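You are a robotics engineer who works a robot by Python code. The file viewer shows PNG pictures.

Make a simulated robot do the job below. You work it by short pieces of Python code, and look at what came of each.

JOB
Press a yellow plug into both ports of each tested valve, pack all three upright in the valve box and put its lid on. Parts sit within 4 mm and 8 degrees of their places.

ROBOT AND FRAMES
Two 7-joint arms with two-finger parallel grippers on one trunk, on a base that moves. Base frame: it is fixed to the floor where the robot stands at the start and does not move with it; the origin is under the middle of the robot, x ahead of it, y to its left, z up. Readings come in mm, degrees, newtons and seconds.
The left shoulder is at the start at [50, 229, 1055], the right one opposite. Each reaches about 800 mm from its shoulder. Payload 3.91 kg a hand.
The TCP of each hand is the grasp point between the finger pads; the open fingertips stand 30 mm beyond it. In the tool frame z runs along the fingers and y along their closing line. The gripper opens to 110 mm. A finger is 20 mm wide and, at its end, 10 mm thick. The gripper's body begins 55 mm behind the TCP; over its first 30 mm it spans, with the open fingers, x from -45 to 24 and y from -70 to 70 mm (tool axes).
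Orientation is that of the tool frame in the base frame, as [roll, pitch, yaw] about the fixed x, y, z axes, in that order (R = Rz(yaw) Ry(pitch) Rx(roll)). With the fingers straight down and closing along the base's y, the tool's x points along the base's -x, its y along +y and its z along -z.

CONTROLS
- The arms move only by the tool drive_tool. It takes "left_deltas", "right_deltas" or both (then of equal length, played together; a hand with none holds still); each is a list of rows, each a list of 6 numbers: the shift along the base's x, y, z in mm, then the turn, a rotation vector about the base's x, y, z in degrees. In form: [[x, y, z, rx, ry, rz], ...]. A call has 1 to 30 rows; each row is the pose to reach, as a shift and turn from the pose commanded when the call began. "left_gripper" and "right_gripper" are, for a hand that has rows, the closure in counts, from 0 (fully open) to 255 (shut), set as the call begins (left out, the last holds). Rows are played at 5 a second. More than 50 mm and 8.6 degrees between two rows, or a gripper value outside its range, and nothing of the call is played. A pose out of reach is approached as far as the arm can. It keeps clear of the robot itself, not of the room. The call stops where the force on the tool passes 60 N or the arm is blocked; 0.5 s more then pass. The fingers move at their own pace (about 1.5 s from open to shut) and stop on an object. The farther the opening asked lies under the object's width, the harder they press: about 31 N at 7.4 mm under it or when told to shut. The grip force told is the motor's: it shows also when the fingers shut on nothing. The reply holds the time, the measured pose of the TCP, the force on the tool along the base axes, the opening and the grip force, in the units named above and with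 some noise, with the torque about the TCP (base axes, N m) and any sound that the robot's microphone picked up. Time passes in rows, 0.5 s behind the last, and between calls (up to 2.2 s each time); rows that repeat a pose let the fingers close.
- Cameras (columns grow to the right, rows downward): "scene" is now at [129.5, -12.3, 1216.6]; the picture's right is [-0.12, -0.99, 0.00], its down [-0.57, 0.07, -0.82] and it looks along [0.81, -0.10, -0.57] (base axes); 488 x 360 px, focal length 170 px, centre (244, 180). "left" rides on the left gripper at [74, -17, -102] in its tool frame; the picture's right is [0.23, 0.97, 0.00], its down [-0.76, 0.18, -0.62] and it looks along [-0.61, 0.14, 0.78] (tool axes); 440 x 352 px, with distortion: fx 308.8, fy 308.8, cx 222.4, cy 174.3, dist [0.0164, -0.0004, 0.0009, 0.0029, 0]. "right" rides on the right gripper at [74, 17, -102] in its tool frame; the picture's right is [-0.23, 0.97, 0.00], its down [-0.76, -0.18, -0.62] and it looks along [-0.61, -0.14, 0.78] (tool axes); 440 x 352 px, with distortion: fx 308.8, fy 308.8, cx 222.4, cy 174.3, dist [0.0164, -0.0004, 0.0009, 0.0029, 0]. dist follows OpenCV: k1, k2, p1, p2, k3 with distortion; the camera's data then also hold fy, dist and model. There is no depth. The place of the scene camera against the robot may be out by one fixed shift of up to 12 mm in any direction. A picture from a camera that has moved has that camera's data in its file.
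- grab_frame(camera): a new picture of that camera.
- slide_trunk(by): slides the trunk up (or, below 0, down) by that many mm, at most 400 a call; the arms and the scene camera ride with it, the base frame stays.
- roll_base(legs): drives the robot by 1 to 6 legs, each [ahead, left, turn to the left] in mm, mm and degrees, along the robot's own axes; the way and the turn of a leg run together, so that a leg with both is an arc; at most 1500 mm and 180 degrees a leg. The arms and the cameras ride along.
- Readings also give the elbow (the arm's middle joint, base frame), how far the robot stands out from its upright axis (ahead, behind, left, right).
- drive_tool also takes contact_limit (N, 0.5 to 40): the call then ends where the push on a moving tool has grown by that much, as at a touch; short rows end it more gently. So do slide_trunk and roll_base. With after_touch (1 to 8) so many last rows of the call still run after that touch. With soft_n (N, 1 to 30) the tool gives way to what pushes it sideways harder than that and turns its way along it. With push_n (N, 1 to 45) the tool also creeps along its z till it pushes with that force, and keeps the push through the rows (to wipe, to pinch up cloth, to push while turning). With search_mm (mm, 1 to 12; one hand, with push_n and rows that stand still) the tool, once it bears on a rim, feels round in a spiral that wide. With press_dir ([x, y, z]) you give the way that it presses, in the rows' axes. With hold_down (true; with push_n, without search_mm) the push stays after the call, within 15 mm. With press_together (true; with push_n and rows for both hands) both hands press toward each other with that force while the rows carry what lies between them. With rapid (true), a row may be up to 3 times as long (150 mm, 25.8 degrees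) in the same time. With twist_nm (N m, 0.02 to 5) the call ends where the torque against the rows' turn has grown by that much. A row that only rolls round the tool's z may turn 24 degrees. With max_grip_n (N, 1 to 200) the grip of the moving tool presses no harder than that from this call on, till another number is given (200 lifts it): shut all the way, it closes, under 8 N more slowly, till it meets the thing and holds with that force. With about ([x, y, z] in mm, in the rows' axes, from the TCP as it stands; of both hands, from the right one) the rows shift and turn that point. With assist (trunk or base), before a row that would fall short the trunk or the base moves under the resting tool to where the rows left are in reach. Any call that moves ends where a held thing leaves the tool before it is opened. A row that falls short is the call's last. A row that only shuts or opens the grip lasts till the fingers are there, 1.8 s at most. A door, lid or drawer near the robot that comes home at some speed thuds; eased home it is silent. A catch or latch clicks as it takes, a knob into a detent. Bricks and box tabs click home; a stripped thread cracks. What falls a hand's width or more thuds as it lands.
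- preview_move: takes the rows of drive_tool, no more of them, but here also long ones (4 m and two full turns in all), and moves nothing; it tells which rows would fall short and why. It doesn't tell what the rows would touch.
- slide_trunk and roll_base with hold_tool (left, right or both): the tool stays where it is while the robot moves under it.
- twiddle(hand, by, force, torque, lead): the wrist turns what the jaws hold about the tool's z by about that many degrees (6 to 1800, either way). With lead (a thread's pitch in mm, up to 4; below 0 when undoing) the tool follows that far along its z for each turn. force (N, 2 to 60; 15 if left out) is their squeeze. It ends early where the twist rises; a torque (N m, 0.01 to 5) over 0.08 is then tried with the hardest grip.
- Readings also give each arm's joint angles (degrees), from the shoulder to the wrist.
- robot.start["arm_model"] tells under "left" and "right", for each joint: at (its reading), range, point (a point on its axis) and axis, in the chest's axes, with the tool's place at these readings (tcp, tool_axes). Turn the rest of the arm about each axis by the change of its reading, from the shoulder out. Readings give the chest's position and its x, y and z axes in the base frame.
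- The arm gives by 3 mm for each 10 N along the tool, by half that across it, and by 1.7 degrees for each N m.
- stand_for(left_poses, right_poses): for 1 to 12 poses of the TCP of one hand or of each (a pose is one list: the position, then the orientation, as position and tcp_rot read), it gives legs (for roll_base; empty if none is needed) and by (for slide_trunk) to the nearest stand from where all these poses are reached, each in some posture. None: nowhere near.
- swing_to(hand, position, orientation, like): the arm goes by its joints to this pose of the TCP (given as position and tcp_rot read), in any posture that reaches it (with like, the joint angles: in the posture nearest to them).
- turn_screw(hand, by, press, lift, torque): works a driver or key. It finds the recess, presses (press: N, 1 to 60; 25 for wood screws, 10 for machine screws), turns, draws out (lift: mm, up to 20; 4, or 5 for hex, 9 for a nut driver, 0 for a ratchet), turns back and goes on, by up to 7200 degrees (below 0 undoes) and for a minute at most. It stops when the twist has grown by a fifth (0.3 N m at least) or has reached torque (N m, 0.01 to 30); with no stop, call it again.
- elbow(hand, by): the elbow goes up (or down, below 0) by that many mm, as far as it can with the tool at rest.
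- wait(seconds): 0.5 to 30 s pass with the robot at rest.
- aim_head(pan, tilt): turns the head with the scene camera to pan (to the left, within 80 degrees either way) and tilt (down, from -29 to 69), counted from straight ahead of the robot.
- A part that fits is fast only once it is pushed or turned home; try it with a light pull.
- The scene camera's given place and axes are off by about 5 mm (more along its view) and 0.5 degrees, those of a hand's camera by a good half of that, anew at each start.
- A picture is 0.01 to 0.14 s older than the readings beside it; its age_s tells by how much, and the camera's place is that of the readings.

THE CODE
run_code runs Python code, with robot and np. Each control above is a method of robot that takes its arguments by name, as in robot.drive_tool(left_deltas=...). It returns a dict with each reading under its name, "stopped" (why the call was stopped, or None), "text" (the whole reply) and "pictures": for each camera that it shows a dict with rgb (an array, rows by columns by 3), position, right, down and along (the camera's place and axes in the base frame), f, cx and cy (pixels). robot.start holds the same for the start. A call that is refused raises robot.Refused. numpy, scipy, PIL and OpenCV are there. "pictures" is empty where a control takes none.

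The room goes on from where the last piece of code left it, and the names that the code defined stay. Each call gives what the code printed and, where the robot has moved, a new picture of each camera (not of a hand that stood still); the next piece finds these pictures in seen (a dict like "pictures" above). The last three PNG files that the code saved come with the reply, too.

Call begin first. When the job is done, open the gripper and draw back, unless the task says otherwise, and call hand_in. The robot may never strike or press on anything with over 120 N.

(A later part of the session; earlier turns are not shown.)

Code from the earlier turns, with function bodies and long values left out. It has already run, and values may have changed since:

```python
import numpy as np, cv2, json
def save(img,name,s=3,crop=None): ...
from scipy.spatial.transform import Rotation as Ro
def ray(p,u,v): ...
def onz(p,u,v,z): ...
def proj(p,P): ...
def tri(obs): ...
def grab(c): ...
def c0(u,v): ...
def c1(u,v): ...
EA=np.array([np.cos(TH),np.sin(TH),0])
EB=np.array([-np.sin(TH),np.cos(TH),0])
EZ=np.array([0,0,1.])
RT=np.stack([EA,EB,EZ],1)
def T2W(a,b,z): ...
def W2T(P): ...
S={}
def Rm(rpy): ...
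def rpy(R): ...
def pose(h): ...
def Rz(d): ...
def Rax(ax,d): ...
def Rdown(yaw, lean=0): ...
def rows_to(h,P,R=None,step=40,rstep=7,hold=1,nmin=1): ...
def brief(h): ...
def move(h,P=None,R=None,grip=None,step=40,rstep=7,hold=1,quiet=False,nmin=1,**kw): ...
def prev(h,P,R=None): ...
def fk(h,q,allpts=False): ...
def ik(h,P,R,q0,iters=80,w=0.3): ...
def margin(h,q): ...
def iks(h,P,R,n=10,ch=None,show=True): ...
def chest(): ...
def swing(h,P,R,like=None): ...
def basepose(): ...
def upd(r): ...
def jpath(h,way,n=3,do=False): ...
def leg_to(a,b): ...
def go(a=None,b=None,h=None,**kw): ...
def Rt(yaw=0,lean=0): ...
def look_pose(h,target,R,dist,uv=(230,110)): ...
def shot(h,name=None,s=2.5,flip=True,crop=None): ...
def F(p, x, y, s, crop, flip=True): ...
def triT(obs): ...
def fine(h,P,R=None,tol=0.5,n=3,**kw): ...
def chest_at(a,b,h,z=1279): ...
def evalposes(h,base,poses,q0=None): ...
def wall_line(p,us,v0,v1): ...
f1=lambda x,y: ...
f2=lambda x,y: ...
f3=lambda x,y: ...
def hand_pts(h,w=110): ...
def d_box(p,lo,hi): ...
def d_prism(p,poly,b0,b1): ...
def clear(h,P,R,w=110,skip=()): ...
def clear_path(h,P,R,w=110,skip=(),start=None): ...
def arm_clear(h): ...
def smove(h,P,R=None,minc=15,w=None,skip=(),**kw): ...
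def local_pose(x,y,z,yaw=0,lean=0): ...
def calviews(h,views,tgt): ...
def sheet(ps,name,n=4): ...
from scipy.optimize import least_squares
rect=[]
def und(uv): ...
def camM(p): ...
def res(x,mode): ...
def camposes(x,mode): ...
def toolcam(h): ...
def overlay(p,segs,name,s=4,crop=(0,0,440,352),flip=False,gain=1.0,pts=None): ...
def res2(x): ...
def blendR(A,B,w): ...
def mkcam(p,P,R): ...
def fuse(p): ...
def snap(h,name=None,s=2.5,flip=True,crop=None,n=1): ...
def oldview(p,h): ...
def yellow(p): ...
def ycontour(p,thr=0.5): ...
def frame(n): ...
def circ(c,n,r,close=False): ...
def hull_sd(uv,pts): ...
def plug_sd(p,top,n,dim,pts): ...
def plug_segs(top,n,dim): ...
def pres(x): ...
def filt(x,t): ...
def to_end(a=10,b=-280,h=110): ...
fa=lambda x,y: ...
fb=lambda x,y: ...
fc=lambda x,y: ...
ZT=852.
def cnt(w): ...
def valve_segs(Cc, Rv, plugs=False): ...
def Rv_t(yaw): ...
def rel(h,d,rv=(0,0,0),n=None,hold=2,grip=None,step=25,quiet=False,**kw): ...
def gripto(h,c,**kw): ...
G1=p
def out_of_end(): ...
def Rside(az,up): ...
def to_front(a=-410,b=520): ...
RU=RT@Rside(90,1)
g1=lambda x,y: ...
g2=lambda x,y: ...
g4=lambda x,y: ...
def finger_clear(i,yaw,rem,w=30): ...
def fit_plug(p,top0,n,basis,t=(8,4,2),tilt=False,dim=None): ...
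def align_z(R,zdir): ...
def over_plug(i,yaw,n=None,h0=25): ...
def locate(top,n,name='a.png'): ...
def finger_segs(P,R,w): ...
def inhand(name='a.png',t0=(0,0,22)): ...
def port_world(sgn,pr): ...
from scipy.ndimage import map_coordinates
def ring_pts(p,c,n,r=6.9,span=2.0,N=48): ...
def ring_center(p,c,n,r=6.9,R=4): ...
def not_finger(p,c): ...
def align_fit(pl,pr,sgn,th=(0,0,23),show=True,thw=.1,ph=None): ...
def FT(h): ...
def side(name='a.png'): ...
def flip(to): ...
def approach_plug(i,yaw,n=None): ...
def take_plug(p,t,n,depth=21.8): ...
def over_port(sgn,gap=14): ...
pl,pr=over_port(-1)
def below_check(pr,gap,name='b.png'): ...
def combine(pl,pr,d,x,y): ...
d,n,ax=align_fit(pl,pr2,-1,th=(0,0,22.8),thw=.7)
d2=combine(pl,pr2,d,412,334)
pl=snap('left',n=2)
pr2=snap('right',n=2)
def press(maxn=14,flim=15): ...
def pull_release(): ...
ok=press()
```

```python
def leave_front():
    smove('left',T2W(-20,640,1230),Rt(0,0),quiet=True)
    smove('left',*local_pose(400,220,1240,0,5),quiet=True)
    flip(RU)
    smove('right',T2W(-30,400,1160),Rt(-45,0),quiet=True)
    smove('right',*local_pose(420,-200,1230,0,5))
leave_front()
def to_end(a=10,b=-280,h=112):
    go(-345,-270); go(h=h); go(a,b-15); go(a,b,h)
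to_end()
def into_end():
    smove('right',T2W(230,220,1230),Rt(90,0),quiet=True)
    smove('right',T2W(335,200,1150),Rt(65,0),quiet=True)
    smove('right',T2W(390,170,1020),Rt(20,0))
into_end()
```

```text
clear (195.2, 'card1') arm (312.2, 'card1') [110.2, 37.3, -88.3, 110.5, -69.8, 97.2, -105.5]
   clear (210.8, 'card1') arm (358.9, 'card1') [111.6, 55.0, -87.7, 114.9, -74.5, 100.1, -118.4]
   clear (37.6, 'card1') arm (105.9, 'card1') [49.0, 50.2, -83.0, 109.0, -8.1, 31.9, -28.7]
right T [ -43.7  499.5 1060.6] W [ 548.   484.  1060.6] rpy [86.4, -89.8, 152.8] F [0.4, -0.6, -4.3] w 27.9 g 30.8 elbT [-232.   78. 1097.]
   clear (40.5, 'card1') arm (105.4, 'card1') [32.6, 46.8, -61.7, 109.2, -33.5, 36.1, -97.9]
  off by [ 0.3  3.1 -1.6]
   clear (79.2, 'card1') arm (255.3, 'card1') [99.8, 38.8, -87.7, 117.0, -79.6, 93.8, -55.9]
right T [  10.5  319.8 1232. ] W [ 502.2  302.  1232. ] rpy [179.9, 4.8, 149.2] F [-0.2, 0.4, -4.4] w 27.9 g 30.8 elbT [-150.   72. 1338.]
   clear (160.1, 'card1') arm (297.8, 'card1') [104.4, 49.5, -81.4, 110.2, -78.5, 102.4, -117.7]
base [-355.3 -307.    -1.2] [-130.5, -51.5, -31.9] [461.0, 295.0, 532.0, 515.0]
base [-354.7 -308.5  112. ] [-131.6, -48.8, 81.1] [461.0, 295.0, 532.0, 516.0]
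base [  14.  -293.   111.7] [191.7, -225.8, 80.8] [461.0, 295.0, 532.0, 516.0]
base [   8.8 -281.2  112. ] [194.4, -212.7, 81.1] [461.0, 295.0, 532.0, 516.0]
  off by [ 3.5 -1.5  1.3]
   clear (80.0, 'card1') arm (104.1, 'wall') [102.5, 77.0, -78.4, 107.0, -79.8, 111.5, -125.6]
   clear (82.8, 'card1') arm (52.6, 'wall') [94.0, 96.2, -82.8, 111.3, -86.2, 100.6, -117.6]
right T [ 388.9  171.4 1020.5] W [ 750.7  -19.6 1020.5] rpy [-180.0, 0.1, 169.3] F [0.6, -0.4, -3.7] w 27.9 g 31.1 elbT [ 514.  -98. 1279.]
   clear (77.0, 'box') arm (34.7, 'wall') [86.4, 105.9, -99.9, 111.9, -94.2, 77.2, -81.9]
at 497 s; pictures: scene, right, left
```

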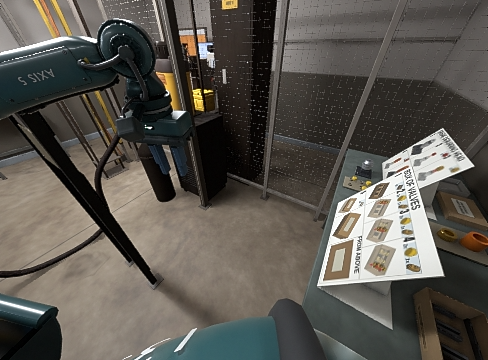

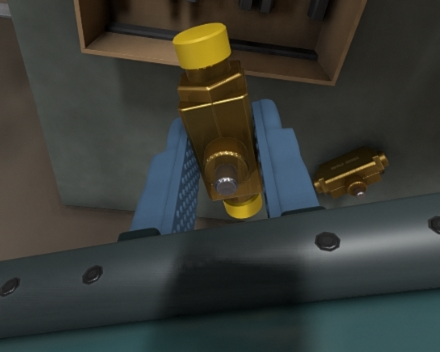

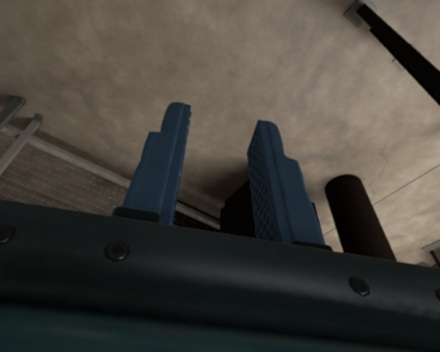

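```python
def set_down(a=485,b=150):
    smove('right',T2W(a,b,960),Rt(0,0),quiet=True)
    smove('right',T2W(a,b,894),Rt(0,0),minc=5,quiet=True)
    for i in range(8):
        rel('right',[0,0,-1.5],quiet=True,hold=3); 
        if FT('right')[2]>-1: break
    brief('right')
    gripto('right',cnt(50)); rel('right',[0,0,60])
set_down()
gripto('right',0)
tg=T2W(485,150,867)
R=Rt(75,12); P=look_pose('right',tg,R,210,(225,120))
smove('right',P,R); VC=snap('right','b.png',6,crop=(120,50,330,190),n=3)
```

```text
clear (57.4, 'box') arm (35.2, 'wall') [81.0, 110.6, -107.1, 99.0, -91.0, 64.3, -79.8]
   clear (12.0, 'table') arm (42.5, 'wall') [77.4, 102.6, -117.3, 92.8, -88.8, 50.4, -78.9]
right T [483.7 149.1 886.7] W [820.6 -87.5 886.7] rpy [180.0, 0.1, 149.1] F [-1.2, 0.4, -0.4] w 27.9 g 31.3 elbT [ 503.  -75. 1273.]
right T [482.9 148.6 885.2] W [819.7 -87.5 885.2] rpy [180.0, 0.1, 149.1] F [0.1, -0.2, -0.2] w 49.8 g 0.0 elbT [ 508.  -76. 1273.]
right T [484.2 151.3 947.5] W [822.2 -85.8 947.5] rpy [180.0, 0.1, 149.1] F [0.6, 0.3, 0.1] w 49.8 g 0.0 elbT [ 513. -112. 1281.]
right T [484.4 151.2 947.5] W [822.3 -86.  947.5] rpy [180.0, 0.1, 149.1] F [0.1, -0.5, 0.0] w 110.1 g 0.1 elbT [ 513. -112. 1281.]
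right T [470.8 109.1 941.6] W [ 789.  -115.1  941.6] rpy [-179.7, 12.0, -135.8] F [-0.3, 0.4, 0.5] w 110.1 g 0.1 elbT [ 513. -167. 1302.]
   clear (16.7, 'box') arm (36.3, 'wall') [73.3, 119.1, -110.7, 113.5, -106.4, 44.8, -141.9]
at 511 s; pictures: scene, right, b.png
```

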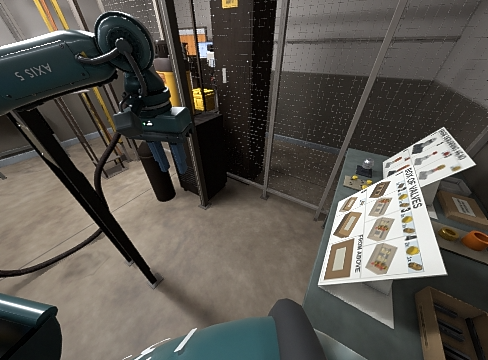

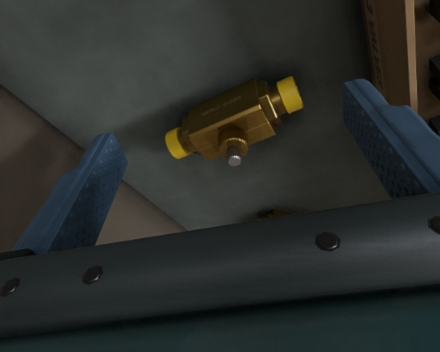

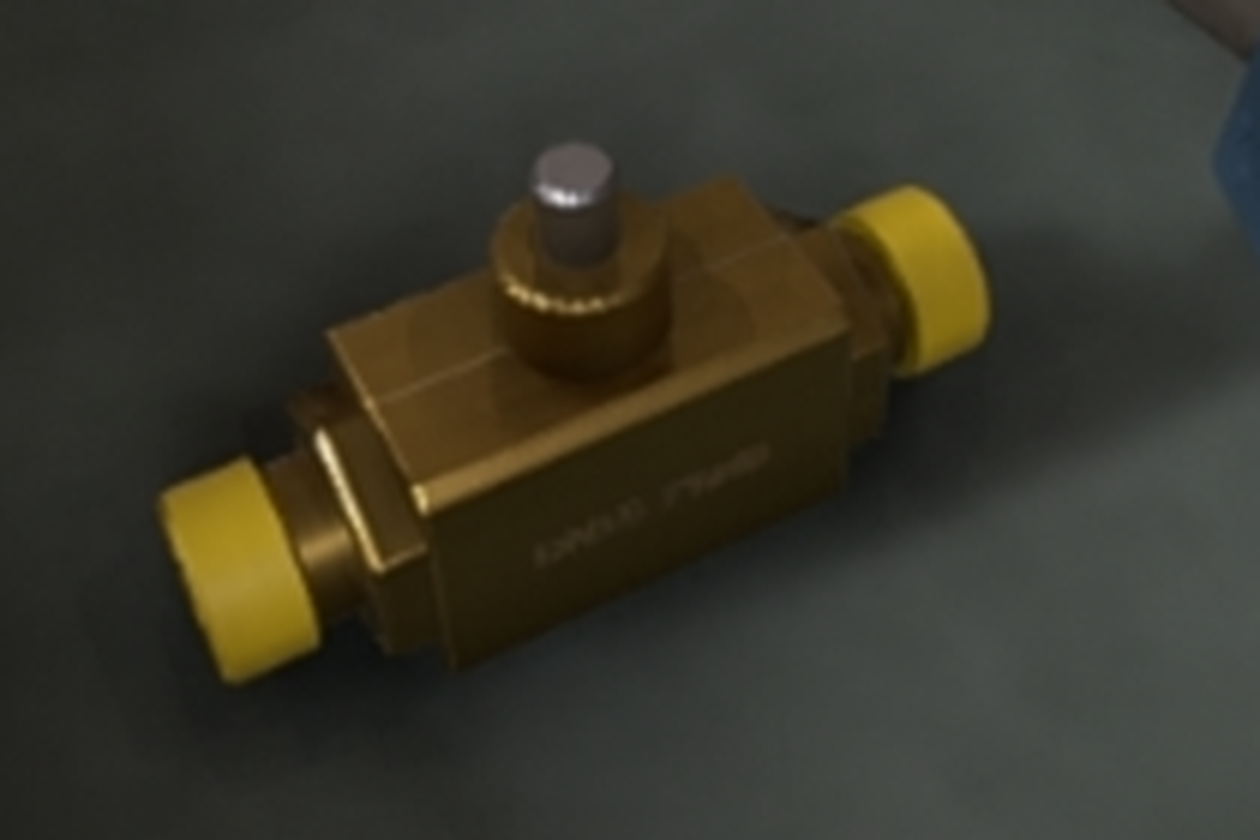

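```python
smove('right',T2W(400,140,1020),Rt(75,0),quiet=True)
R=Rt(85,-5); P=look_pose('right',T2W(334,164,870),R,260,(230,110))
smove('right',P,R,quiet=True); B1=snap('right',n=3)
R=Rt(0,-12); P=look_pose('right',T2W(334,164,870),R,250,(230,110))
smove('right',T2W(345,150,1020),Rt(40,-5),quiet=True)
smove('right',P,R,quiet=True); B2=snap('right',n=3)
def rect(a0,a1,b0,b1,z): return [(a0,b0,z),(a1,b0,z),(a1,b1,z),(a0,b1,z),(a0,b0,z)]
def box_segs(a,b,yaw,ztop=912,ribs=True,W=55,L=86.5):
    Ls=[rect(-W,W,-L,L,ztop),rect(-W+3,W-3,-L+3,L-3,ztop)]
    if ribs:
        for c in(-52,0,52):
            for s in(-1,1): Ls.append(rect(-22,22,c+s*15.5,c+s*23,ZT+3)); Ls.append(rect(-22,22,c+s*17,c+s*23,ZT+3+16))
    return [T2W(a,b,0)+np.array(l,float)@Rv_t(yaw).T for l in Ls]
sg=box_segs(334.2,164.2,-0.3)
overlay(B1,sg,'a.png',4,(100,0,370,225),True,2.2);overlay(B2,sg,'b.png',4,(70,0,400,200),True,2.2);
```

```text
Traceback (most recent call last):
  File "code90", line 2, in <module>
    smove('right',T2W(400,140,1020),Rt(75,0),quiet=True)
    ~~~~~^^^^^^^^^^^^^^^^^^^^^^^^^^^^^^^^^^^^^^^^^^^^^^^
  File "code46", line 43, in smove
    if c[0]<minc: raise Exception(f'clearance {c}')
                  ^^^^^^^^^^^^^^^^^^^^^^^^^^^^^^^^^
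Exception: clearance (10.8, 'box')
at 511 s; pictures: none, as the robot has not moved
```

```python
smove('right',T2W(470,110,1000),Rt(75,5),quiet=True)
smove('right',T2W(400,140,1020),Rt(75,0),quiet=True)
R=Rt(85,-5); P=look_pose('right',T2W(334,164,870),R,260,(230,110))
smove('right',P,R,quiet=True); B1=snap('right',n=3)
R=Rt(0,-12); P=look_pose('right',T2W(334,164,870),R,250,(230,110))
smove('right',T2W(345,150,1020),Rt(40,-5),quiet=True)
smove('right',P,R,quiet=True); B2=snap('right',n=3)
def rect(a0,a1,b0,b1,z): return [(a0,b0,z),(a1,b0,z),(a1,b1,z),(a0,b1,z),(a0,b0,z)]
def box_segs(a,b,yaw,ztop=912,ribs=True,W=55,L=86.5):
    Ls=[rect(-W,W,-L,L,ztop),rect(-W+3,W-3,-L+3,L-3,ztop)]
    if ribs:
        for c in(-52,0,52):
            for s in(-1,1): Ls.append(rect(-22,22,c+s*15.5,c+s*23,ZT+3)); Ls.append(rect(-22,22,c+s*17,c+s*23,ZT+3+16))
    return [T2W(a,b,0)+np.array(l,float)@Rv_t(yaw).T for l in Ls]
sg=box_segs(334.2,164.2,-0.3)
overlay(B1,sg,'a.png',4,(100,0,370,225),True,2.2);overlay(B2,sg,'b.png',4,(70,0,400,200),True,2.2);
```

```text
clear (17.2, 'box') arm (41.0, 'wall') [71.4, 121.7, -96.2, 113.6, -92.3, 61.6, -150.4]
  off by [-0.9 -2.6  2.1]
   clear (58.3, 'box') arm (38.8, 'wall') [69.9, 112.7, -87.5, 117.4, -90.8, 71.7, -137.9]
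   clear (59.4, 'box') arm (44.6, 'wall') [67.0, 102.6, -86.1, 121.3, -91.8, 75.1, -134.3]
  off by [-0.4  2.5 -1.9]
   clear (55.5, 'card1') arm (40.9, 'wall') [66.0, 104.9, -81.4, 117.2, -85.9, 74.8, -96.5]
  off by [3.3 0.1 0.4]
   clear (45.0, 'card1') arm (44.9, 'wall') [63.2, 103.2, -83.7, 114.2, -81.3, 63.3, -60.7]
at 519 s; pictures: scene, right, a.png, b.png
```

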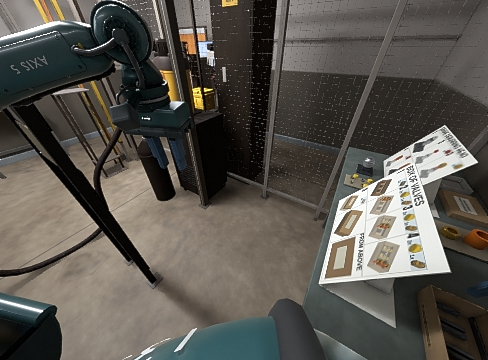

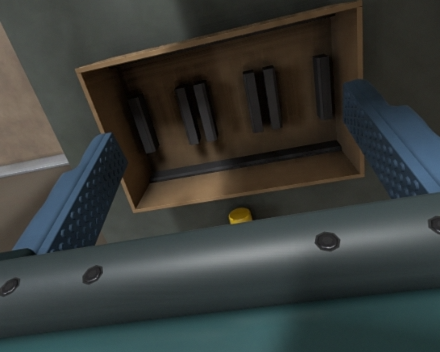

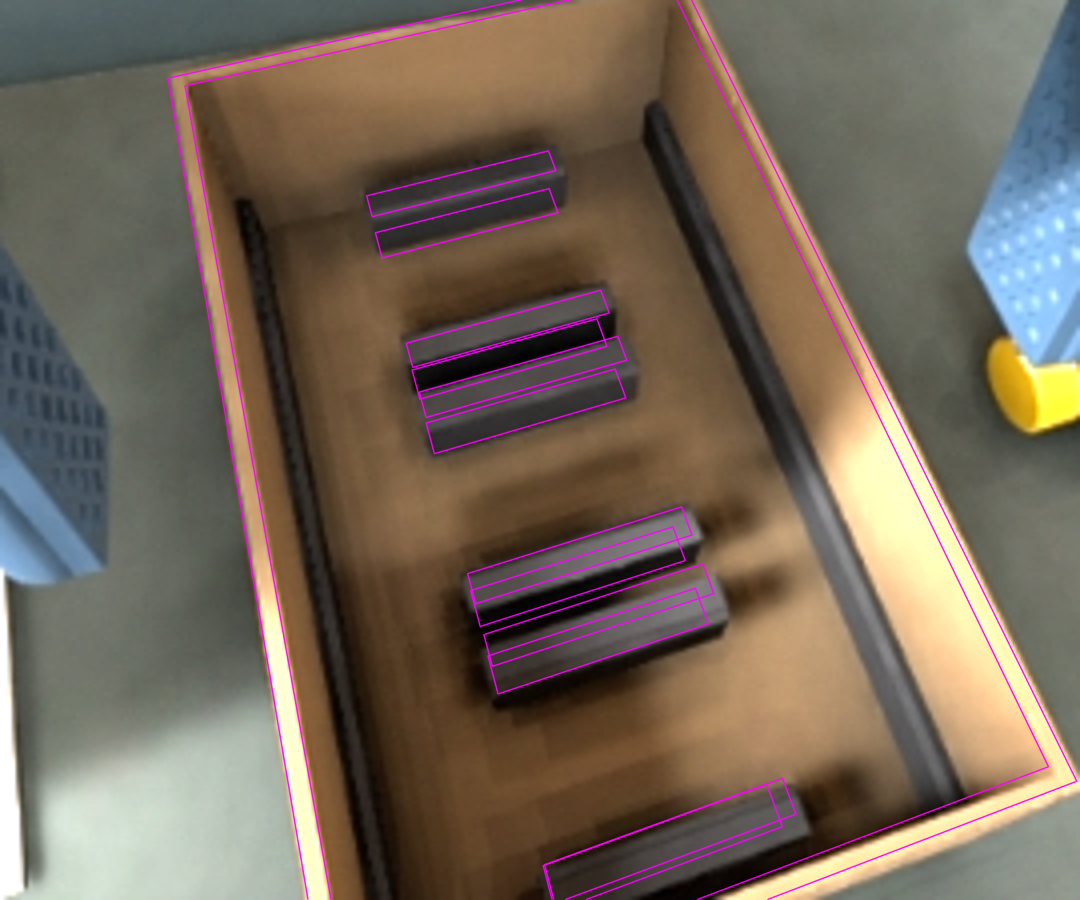

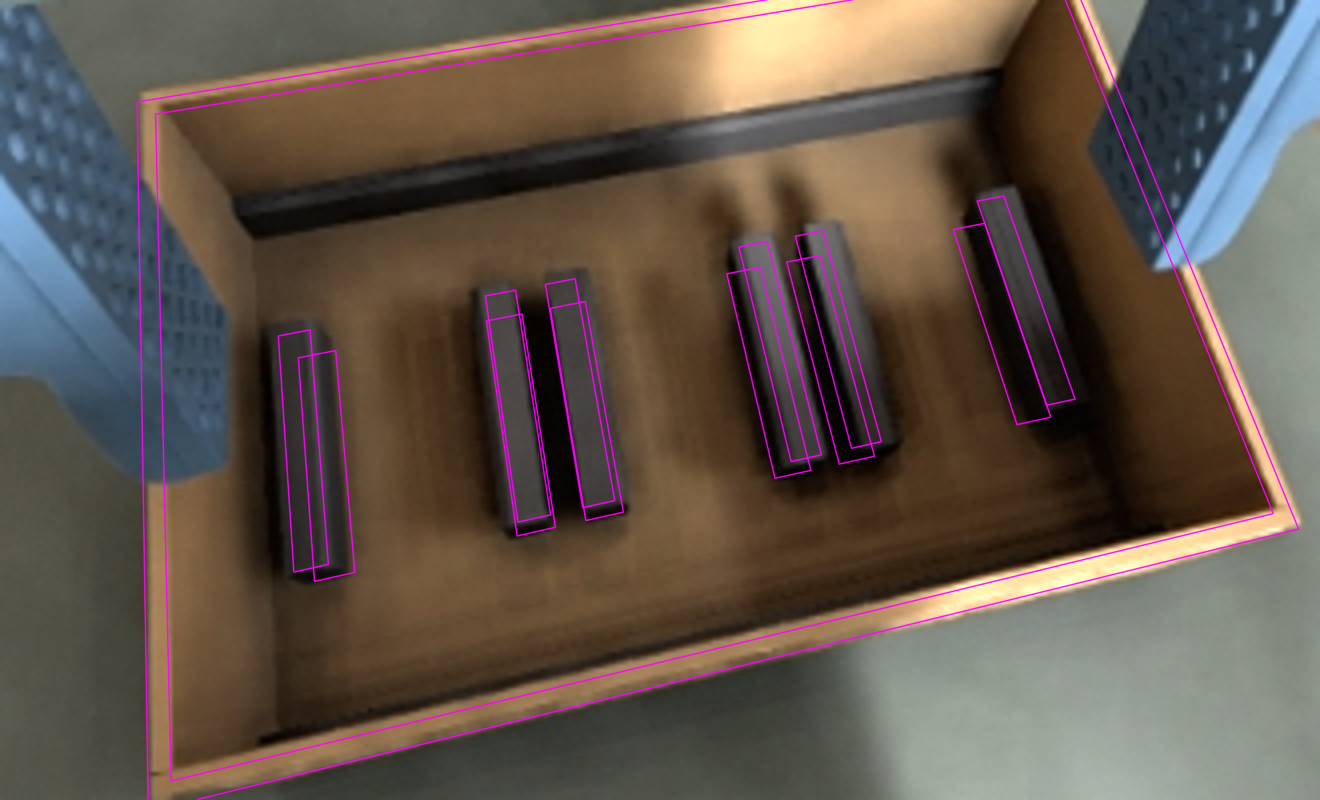

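```python
tc=toolcam('right'); tc['rgb']=G1['rgb']
overlay(tc,[[(10,y,30),(10,y,-55)] for y in(14,24,28,32,-14,-24,-28,-32)]+[[(10,-35,z),(10,35,z)] for z in(30,10,0,-20,-40)],'a.png',6,(110,85,330,245),False,1.5);
```

```text
at 519 s; pictures: a.png
```

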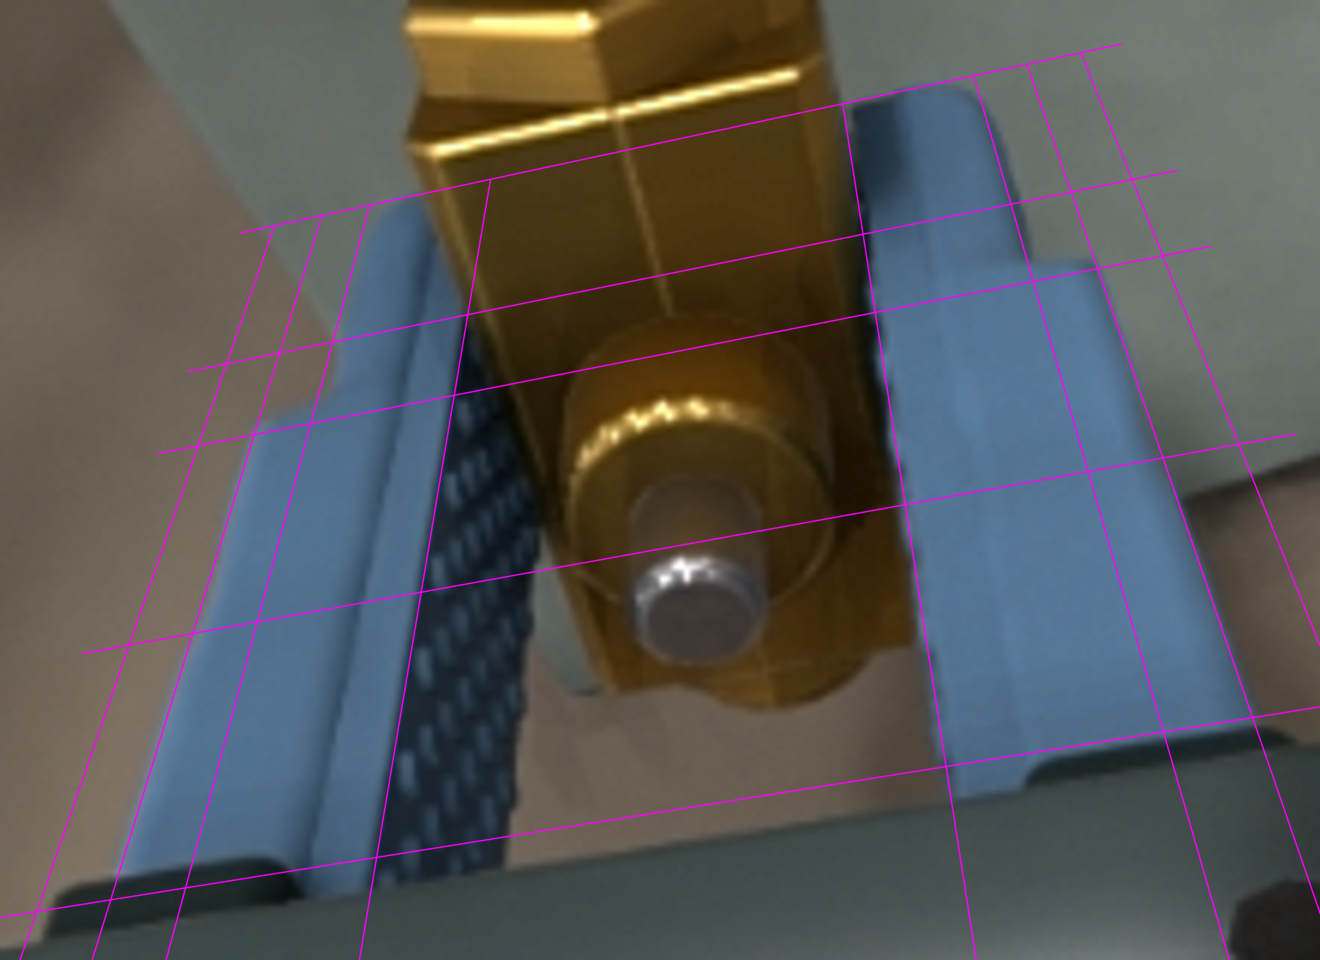

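```python
def fit_valve(p,c0,Rv0,basis,rots,t=(10,4,2)):
    cc=not_finger(p,ycontour(p)); k=len(basis); basis=np.array(basis,float); rots=np.array(rots,float)
    def un(x): return c0+x[:k]@basis,Ro.from_rotvec(np.radians(x[k:]@rots)).as_matrix()@Rv0
    def sd(x,c):
        C_,Rv=un(x); out=[]
        for s in(-1,1):
            ax=Rv[:,0]*s; out.append(hull_sd(proj(p,np.vstack([circ(C_+ax*46.6,ax,9.4),circ(C_+ax*46,ax,10.05),circ(C_+ax*36.6,ax,10.05)])),c))
        return np.min(out,0)
    x=np.zeros(k+len(rots))
    for tt in t:
        c=cc[np.abs(sd(x,cc))<tt]; s=least_squares(lambda x:np.r_[sd(x,c),x*.03],x,loss='cauchy',f_scale=max(.4,tt/5)); x=s.x
    print('valve fit',x,np.median(abs(s.fun)).round(2),len(c)); return un(x)
def yaw_of(Rv): v=Rv[:,0]@RT; return np.degrees(np.arctan2(v[1],v[0]))
def regrip(a=483.5,b=149.5):
    smove('right',T2W(a-10,b,1000),Rt(0,0),grip=cnt(50),quiet=True)
    smove('right',T2W(a,b,945),Rt(0,0),hold=3,quiet=True)
    p=snap('right',n=2); Vc,Rv=fit_valve(p,T2W(a,b,ZT+15),Rv_t(0),[EA,EB],[EZ]); print(W2T(Vc),yaw_of(Rv))
    overlay(p,valve_segs(Vc,Rv,True),'a.png',5,(140,0,300,170),True,1.4)
    return p,Vc,Rv
p,Vc,Rv=regrip()
```

```text
off by [-4.3  0.5  1.1]
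   clear (52.3, 'box') arm (38.8, 'wall') [60.2, 113.5, -85.0, 104.8, -84.4, 65.6, -77.4]
   clear (63.0, 'table') arm (41.1, 'wall') [57.7, 108.8, -92.6, 98.7, -84.1, 55.5, -80.3]
valve fit [1.04 1.18 0.23] 0.35 138
[484.54 150.68 867.  ] 0.22851514191829222
at 522 s; pictures: scene, right, a.png
```

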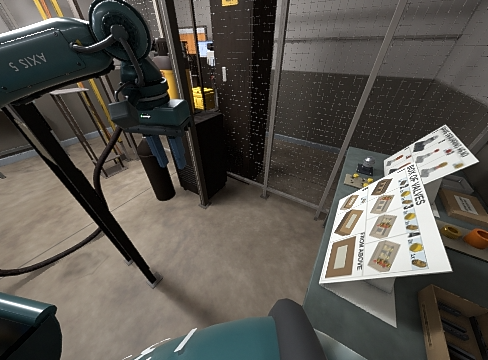

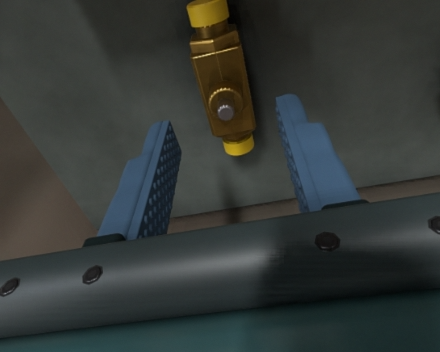

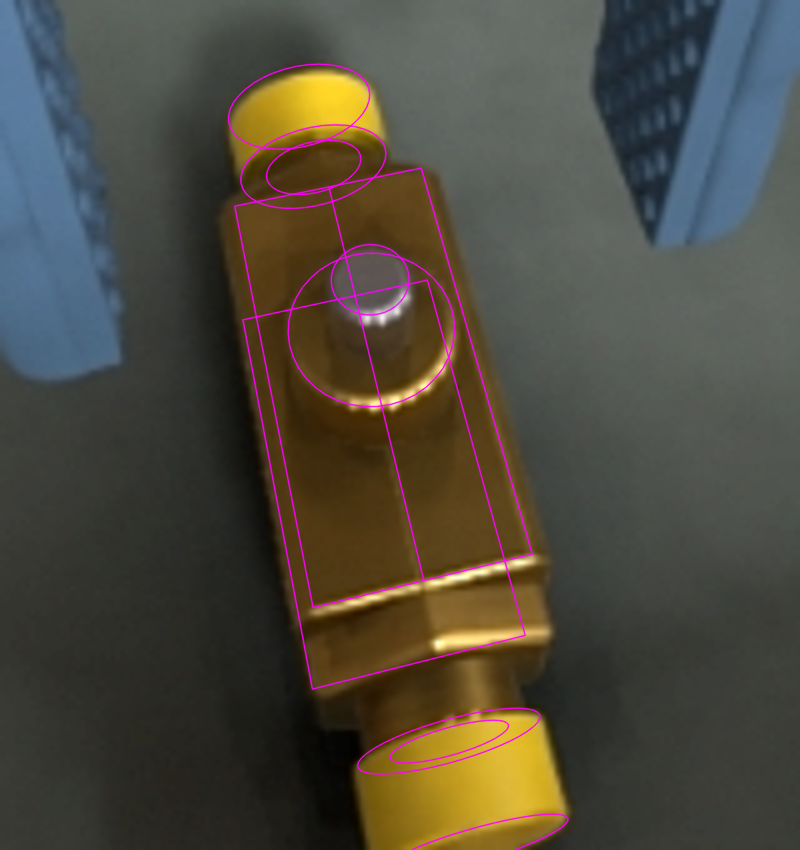

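```python
def take_high(p,Vc,Rv):
    rv=Ro.from_matrix(Rt(yaw_of(Rv),0)@p['R'].T).as_rotvec(degrees=True)
    r=rel('right',Vc+[0,0,33]-0.3*EA-p['P'],rv,contact_limit=6); assert not r['stopped']
    gripto('right',255); rel('right',[0,0,85])
    p=snap('right',n=2); tc=toolcam('right'); tc['rgb']=p['rgb']
    c,Rh=fit_valve(tc,np.array([0,0,33.]),np.diag([-1.,1,-1]),[[1,0,0],[0,1,0],[0,0,1]],[[0,0,1]]); print('in hand',c)
    overlay(tc,valve_segs(c,Rh,True),'b.png',4,(140,0,300,220),True,1.4); return c,Rh
VHc,VHR=take_high(p,Vc,Rv)
BOX=np.array([334.8,163.8,-0.3])
def slot(k): return T2W(BOX[0],BOX[1],ZT+18)+Rv_t(BOX[2])@np.array([0,53*k,0.])
def box_segs(a,b,yaw,ztop=912,ribs=True,W=55,L=86.5):
    Ls=[rect(-W,W,-L,L,ztop),rect(-W+3,W-3,-L+3,L-3,ztop)]
    if ribs:
        for c in(-53,0,53):
            for s in(-1,1): Ls.append(rect(-23,23,c+s*17,c+s*23.3,ZT+3+15.5))
    return [T2W(a,b,0)+np.array(l,float)@Rv_t(yaw).T for l in Ls]
R=Rt(BOX[2],0)
smove('right',slot(1)+[0,0,33+75],R,hold=3)
p=snap('right',n=3); overlay(p,box_segs(*BOX),'a.png',3.5,(0,0,400,220),True,2);print(W2T(p['P']))
```

```text
right T [486.4 150.8 898.3] W [823.8 -87.4 898.3] rpy [-180.0, -0.4, 149.3] F [-0.3, -0.3, 0.8] w 49.4 g 0.1 elbT [ 505.  -78. 1287.]
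right T [486.4 150.8 898.5] W [823.8 -87.4 898.5] rpy [-179.7, -0.2, 149.1] F [-0.1, 0.0, 0.2] w 27.8 g 31.5 elbT [ 499.  -75. 1288.]
right T [483.  152.4 983.3] W [821.7 -84.3 983.3] rpy [-179.7, -0.2, 149.1] F [0.3, -0.4, -4.3] w 27.8 g 31.2 elbT [ 509. -115. 1307.]
valve fit [1.64 0.05 0.33 0.09] 0.22 210
in hand [ 1.64  0.05 33.33]
right T [335.8 217.4 978.4] W [728.8  47.1 978.4] rpy [179.8, -0.5, 149.2] F [-0.2, -0.3, -4.6] w 27.8 g 30.4 elbT [ 491.  -26. 1262.]
   clear (35.0, 'box') arm (58.4, 'wall') [60.8, 92.3, -79.3, 105.6, -93.8, 71.7, -54.1]
[336.67 217.16 978.11]
at 531 s; pictures: scene, right, b.png, a.png
```

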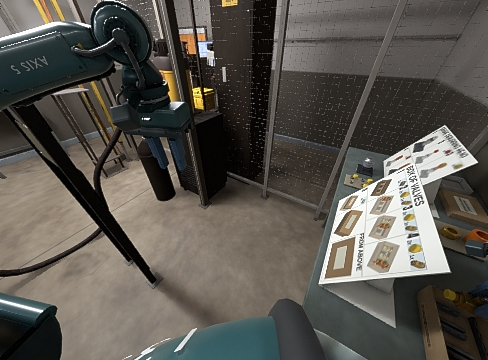

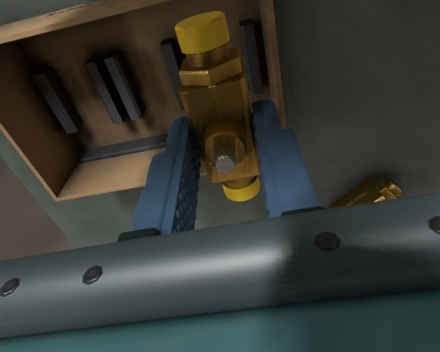

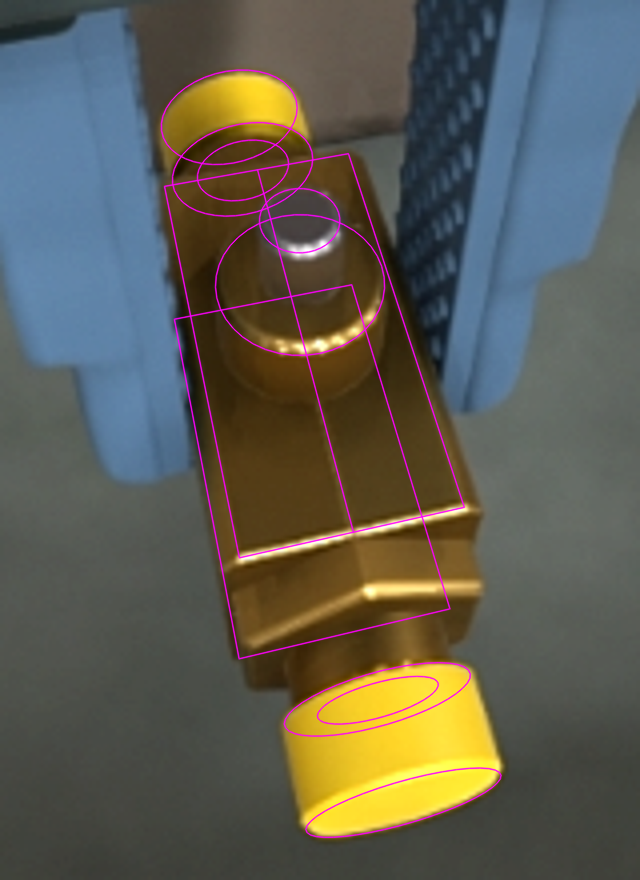

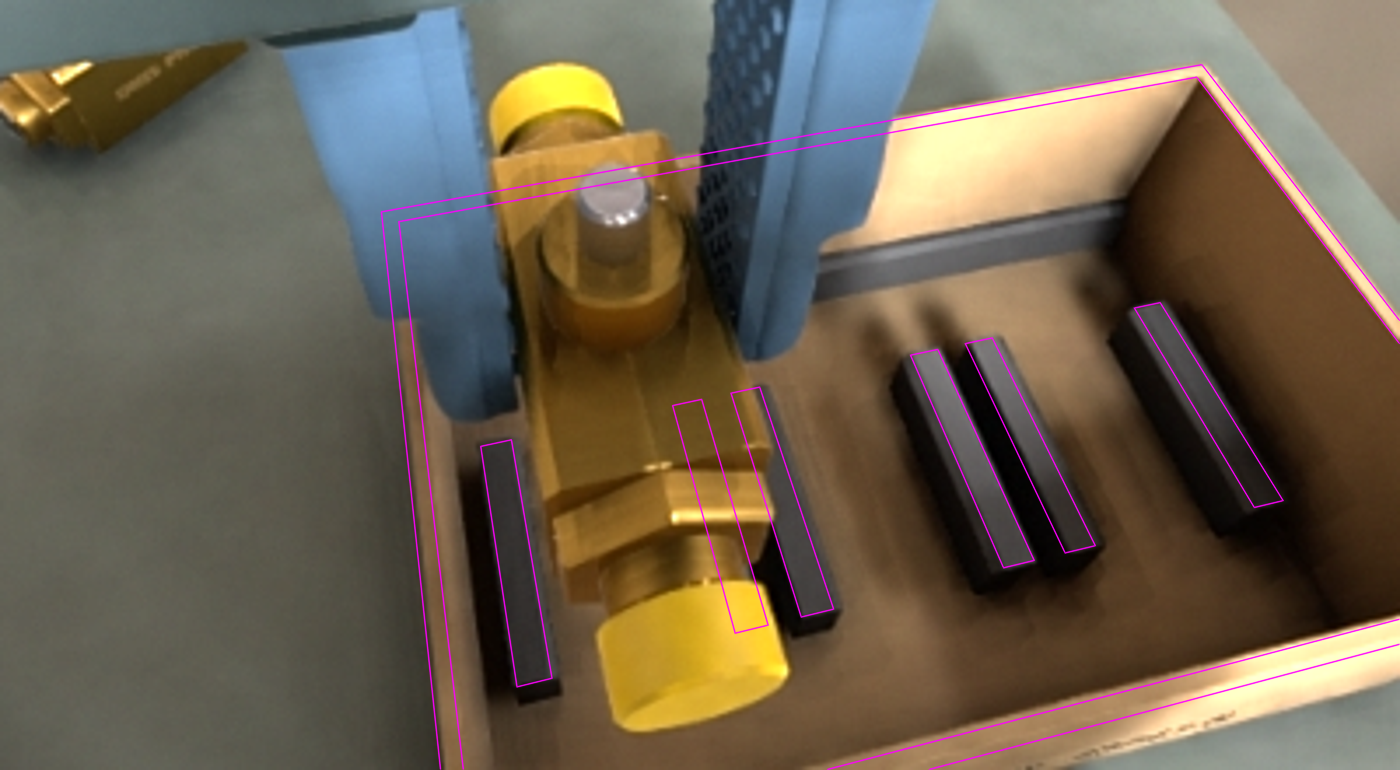

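```python
def occl(p):
    a=p['rgb'].astype(np.float32); m=((a[...,2]>a[...,0]*1.3)&(a[...,2]>28)).astype(np.uint8)
    m=cv2.morphologyEx(m,cv2.MORPH_OPEN,np.ones((3,3)))
    cv2.fillPoly(m,[np.array([(0,250),(440,190),(440,352),(0,352)] if p['h']=='right' else [(0,195),(440,260),(440,352),(0,352)])],1)
    if p['w']<35 and p['h']=='right': cv2.fillPoly(m,[np.array([(170,15),(235,5),(265,120),(270,210),(190,215),(175,100)])],1)
    return cv2.dilate(m,np.ones((7,7)))>0
def edge_fit(p,edges,spans=(5,3,2),zw=1.5,yaw_c=None,sig=0.8):
    # edges: list of (A,B,sign hint or 0). returns shift of the model (world) and yaw
    g=cv2.GaussianBlur(np.sqrt(p['rgb'].astype(np.float32).mean(2)),(0,0),sig); M=occl(p)
    X=[];Tn=[]
    for A,B in edges:
        n=max(int(np.linalg.norm(B-A)/3),3)
        for s in np.linspace(.08,.92,n): X.append(A+(B-A)*s); Tn.append((B-A)/np.linalg.norm(B-A))
    X=np.array(X);Tn=np.array(Tn); c=X.mean(0) if yaw_c is None else yaw_c; x=np.zeros(4)
    tr=lambda x,X:c+(X-c)@Rz(x[3]).T+x[:3]
    for sp in spans:
        uv=proj(p,tr(x,X)); t=proj(p,tr(x,X+Tn))-uv; nn=np.c_[-t[:,1],t[:,0]]; nn/=np.linalg.norm(nn,axis=1)[:,None]
        ok=(uv[:,0]>6)&(uv[:,0]<434)&(uv[:,1]>6)&(uv[:,1]<346)&((X-p['position'])@p['along']>20); ii=np.clip(uv.round().astype(int),0,[439,351]); ok&=~M[ii[:,1],ii[:,0]]
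        o=np.arange(-sp,sp+.01,.1); Q=uv[ok,None]+o[None,:,None]*nn[ok,None]
        G=np.abs(map_coordinates(g,[Q[...,1]+.5*nn[ok,1,None],Q[...,0]+.5*nn[ok,0,None]],order=3)-map_coordinates(g,[Q[...,1]-.5*nn[ok,1,None],Q[...,0]-.5*nn[ok,0,None]],order=3))
        i=(G*np.exp(-(o/sp)**2*.7)).argmax(1); good=(G[np.arange(len(i)),i]>.12)&(i>0)&(i<len(o)-1)
        tg=Q[np.arange(len(i)),i][good]; Xg=X[ok][good]; ng=nn[ok][good]
        s=least_squares(lambda x:np.r_[((proj(p,tr(x,Xg))-tg)*ng).sum(1),x[2]*zw,x[3]*1.],x,loss='cauchy',f_scale=max(.5,sp/3)); x=s.x
    return x,np.median(abs(s.fun)),len(Xg)
def seg_edges(segs): return [(s[i],s[i+1]) for s in segs for i in range(len(s)-1)]
def box_look(name='a.png',ribs=True):
    p=snap('right',n=3); x,m,k=edge_fit(p,seg_edges(box_segs(*BOX,ribs=ribs)),yaw_c=T2W(BOX[0],BOX[1],900))
    dx=x[:3]@RT; print('box shift',dx,'yaw',round(x[3],2),round(m,2),k,'tcp',W2T(p['P']))
    overlay(p,[s+[0,0,dx[2]] for s in box_segs(BOX[0]+dx[0],BOX[1]+dx[1],BOX[2]+x[3])],name,3,(0,0,440,230),True,2); return p,x
def place_step(k,h,**kw):
    p,x=box_look(); tgt=slot(k)+x[:3]+[0,0,h]; now=p['P']+p['R']@VHc; print('valve - slot',(now-slot(k)-x[:3])@RT,'tilt',np.degrees(p['R'][:,2]@RT)[:2])
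    rv=Ro.from_matrix(Rt(BOX[2],0)@p['R'].T).as_rotvec(degrees=True)
    return rel('right',tgt-now,rv*.7,hold=2,**kw)
place_step(1,45,contact_limit=4); place_step(1,28,contact_limit=4)
p,x=box_look(); print('valve - slot',(p['P']+p['R']@VHc-slot(1)-x[:3])@RT)
```

```text
box shift [ 0.48 -0.59  0.01] yaw -0.04 0.17 273 tcp [336.82 217.12 978.12]
valve - slot [-0.58  1.04 74.79] tilt [-0.34  0.14]
right T [334.7 214.5 948.1] W [726.4  45.2 948.1] rpy [179.7, 0.0, 148.7] F [-0.5, 0.0, -4.3] w 27.8 g 31.8 elbT [ 484.  -19. 1256.]
box shift [-0.05 -1.2  -0.35] yaw -0.19 0.18 272 tcp [335.23 215.01 948.15]
valve - slot [-1.37 -0.36 45.17] tilt [0.11 0.27]
right T [336.4 215.3 931.7] W [728.2  45.  931.7] rpy [-179.9, 0.3, 148.7] F [-0.7, 0.5, -4.6] w 27.8 g 30.9 elbT [ 483.  -14. 1251.]
box shift [0.13 0.56 0.6 ] yaw -0.16 0.16 235 tcp [337.14 215.61 932.8 ]
valve - slot [ 0.53 -1.77 28.85]
at 536 s; pictures: scene, right, a.png
```

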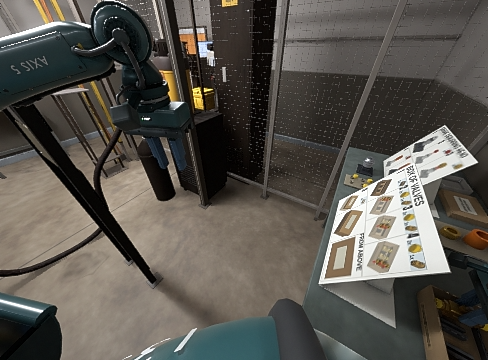

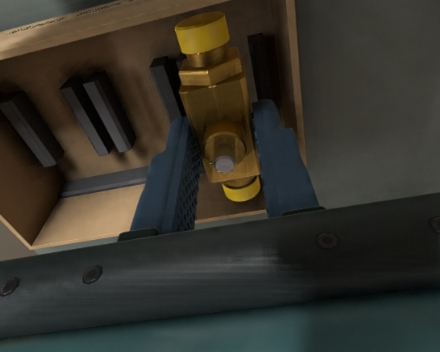

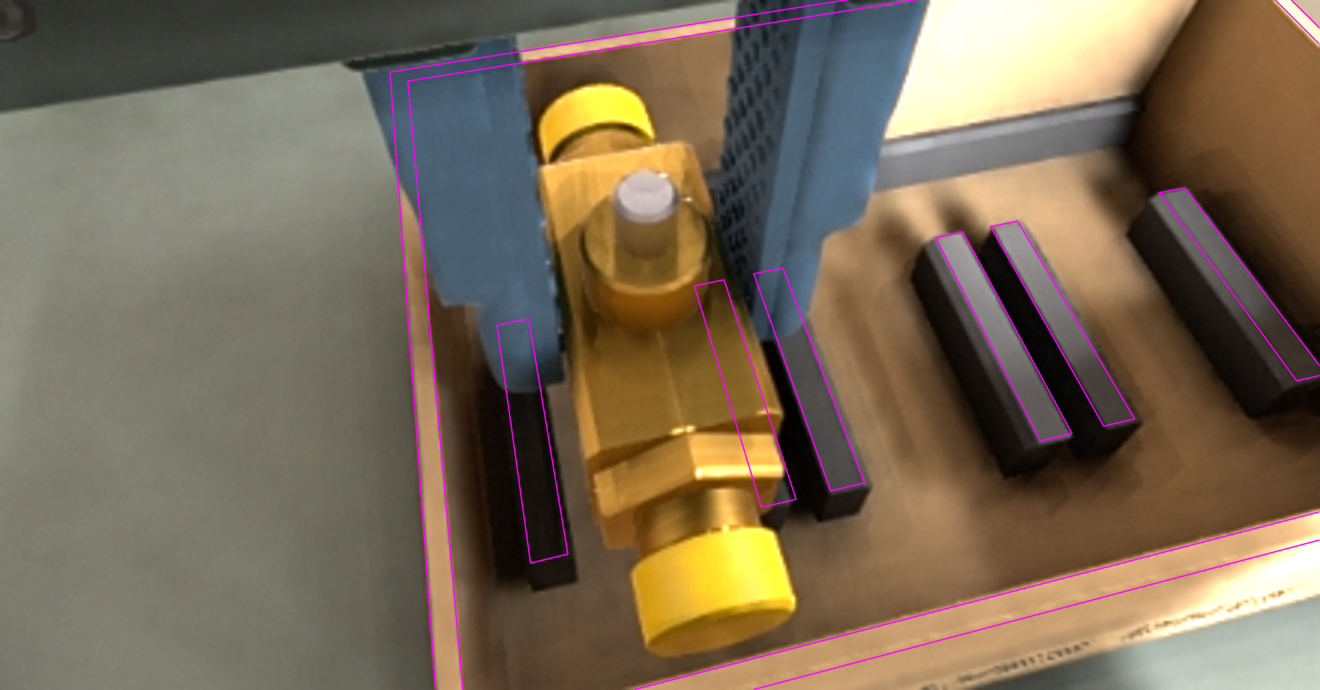

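```python
place_step(1,18,contact_limit=4); print(FT('right'))
place_step(1,7,contact_limit=4); print(FT('right'))
def settle(k):
    for i in range(7):
        if FT('right')[2]>-0.5: break
        rel('right',[0,0,-1.6],quiet=True,hold=3); print(W2T(S['right_position']).round(1),FT('right'))
    p,x=box_look(); print('valve - slot',(p['P']+p['R']@VHc-slot(k)-x[:3])@RT)
settle(1)
```

```text
box shift [0.1  0.54 0.66] yaw -0.17 0.17 235 tcp [337.18 215.64 932.9 ]
valve - slot [ 0.6  -1.71 28.9 ] tilt [ 0.4  -0.12]
right T [336.5 218.6 920.8] W [730.   47.8 920.8] rpy [-179.6, 0.0, 148.7] F [0.5, 0.0, -4.4] w 27.8 g 31.2 elbT [ 479.   -7. 1247.]
[ 0.4  0.3 -4.4]
box shift [-0.37  0.69 -0.52] yaw -0.25 0.21 203 tcp [336.37 218.73 921.57]
valve - slot [ 0.03  1.07 18.75] tilt [ 0.  -0.4]
right T [337.1 216.1 910.3] W [729.2  45.3 910.3] rpy [179.8, -0.2, 148.8] F [1.5, 0.8, -3.6] w 27.8 g 30.6 elbT [ 478.   -5. 1247.]
[ 0.9  1.5 -3.6]
[338.  216.1 907.9] [-0.3  0.3 -3.9]
[335.9 215.7 906.1] [ 0.3  0.1 -4.7]
[336.4 216.2 904.1] [ 0.6 -0.4 -5.5]
[337.5 216.2 904.1] [-0.6  0.  -4.8]
[337.4 215.3 901.1] [-0.1  0.6 -3.8]
[337.5 215.2 901. ] [-0.4  2.9 -0.5]
[337.6 215.1 900.9] [-0.2 -0.5  3.6]
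box shift [ 0.89 -1.02 -1.6 ] yaw -0.31 0.32 193 tcp [337.47 215.63 901.67]
valve - slot [-0.26 -0.12 -0.05]
at 546 s; pictures: scene, right, a.png
```

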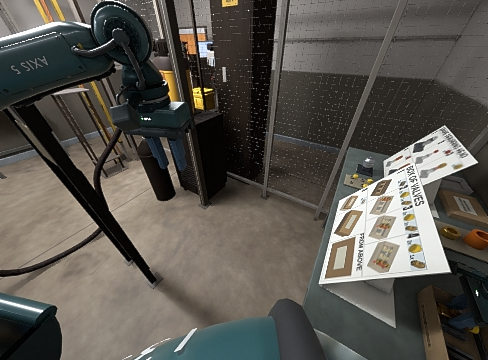

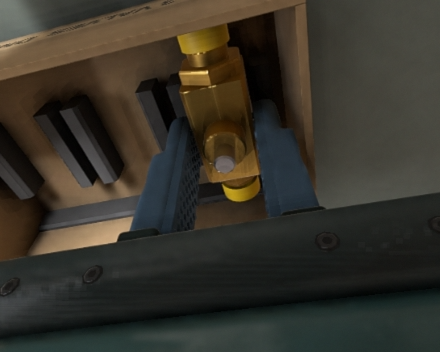

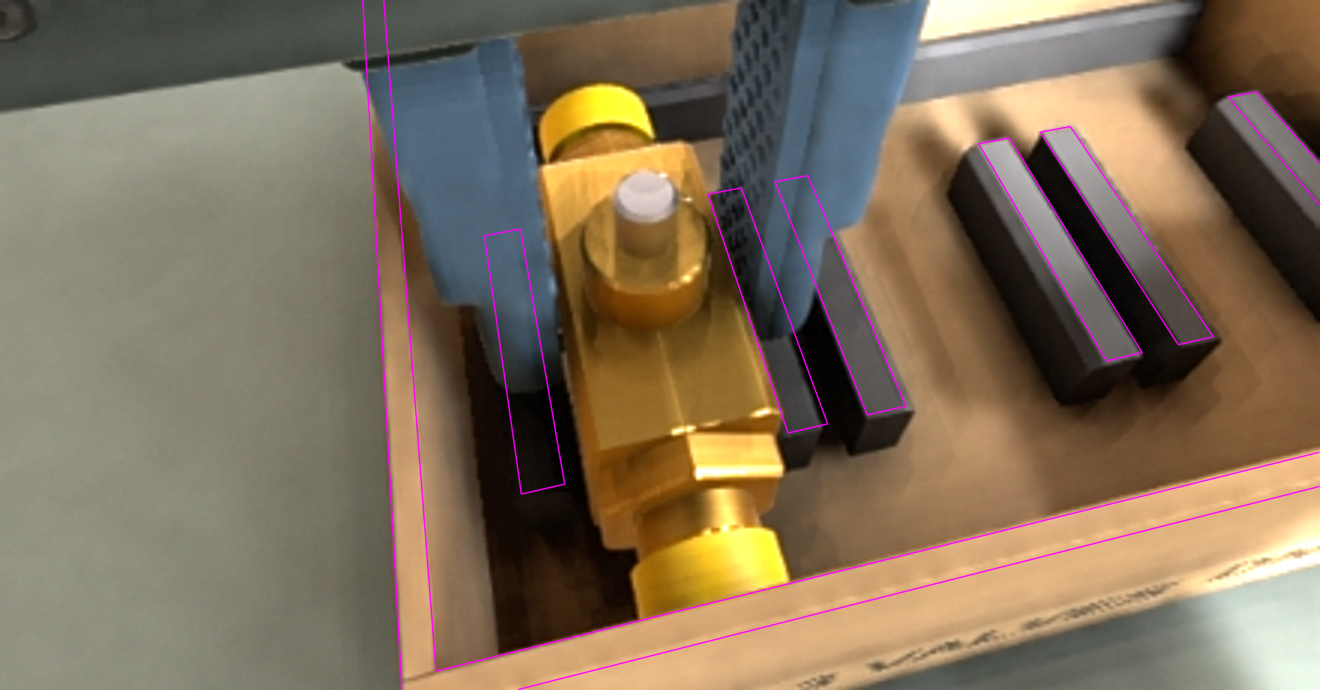

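```python
def release_lift(k,w=32):
    rel('right',[0,0,1.0],quiet=True)
    gripto('right',cnt(w))
    rel('right',[0,0,12]-0.6*k*EB,n=3,contact_limit=4)
    rel('right',[0,0,30]-1.5*k*EB,n=3,contact_limit=4)
    rel('right',[0,0,45])
release_lift(1)
gripto('right',0)
def box_check(ks):
    R=Rt(0,-12); P=look_pose('right',T2W(334,164,870),R,250,(230,110)); smove('right',P,R,quiet=True)
    p=snap('right',n=3); x,m,k=edge_fit(p,seg_edges(box_segs(*BOX,ribs=False)),yaw_c=T2W(BOX[0],BOX[1],900)); print('box',x[:3]@RT,x[3],m)
    segs=[s+x[:3] for s in box_segs(*BOX,ribs=False)]
    for k in ks: segs+=valve_segs(slot(k)+x[:3],Rv_t(BOX[2]),True)
    overlay(p,segs,'a.png',4,(60,0,400,225),True,1.8); return p
box_check([1]);
```

```text
right T [336.7 214.6 902.3] W [728.1  44.2 902.3] rpy [-180.0, -0.3, 148.6] F [1.4, 0.5, 1.0] w 31.8 g 0.5 elbT [ 478.   -7. 1242.]
right T [337.  216.6 911.2] W [729.4  45.8 911.2] rpy [-179.9, -0.3, 148.5] F [0.5, 0.5, -0.1] w 31.8 g 0.0 elbT [ 480.   -7. 1246.]
right T [337.1 214.9 941.2] W [728.6  44.3 941.2] rpy [-179.9, -0.3, 148.6] F [0.6, 0.5, 0.4] w 31.8 g 0.0 elbT [ 487.  -19. 1256.]
right T [337.  212.7 986.1] W [727.4  42.5 986.1] rpy [-179.9, -0.3, 148.5] F [0.0, 0.3, 0.3] w 31.8 g 0.0 elbT [ 490.  -28. 1263.]
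right T [336.8 212.5 986.6] W [727.1  42.4 986.6] rpy [179.9, 0.1, 148.9] F [0.4, -0.2, 0.5] w 109.7 g 0.0 elbT [ 490.  -28. 1263.]
   clear (42.6, 'card1') arm (41.4, 'wall') [57.7, 103.7, -79.5, 115.0, -80.9, 61.1, -60.4]
box [0.14 0.54 0.62] -0.12238994433620057 0.06140270723132735
at 558 s; pictures: scene, right, a.png
```

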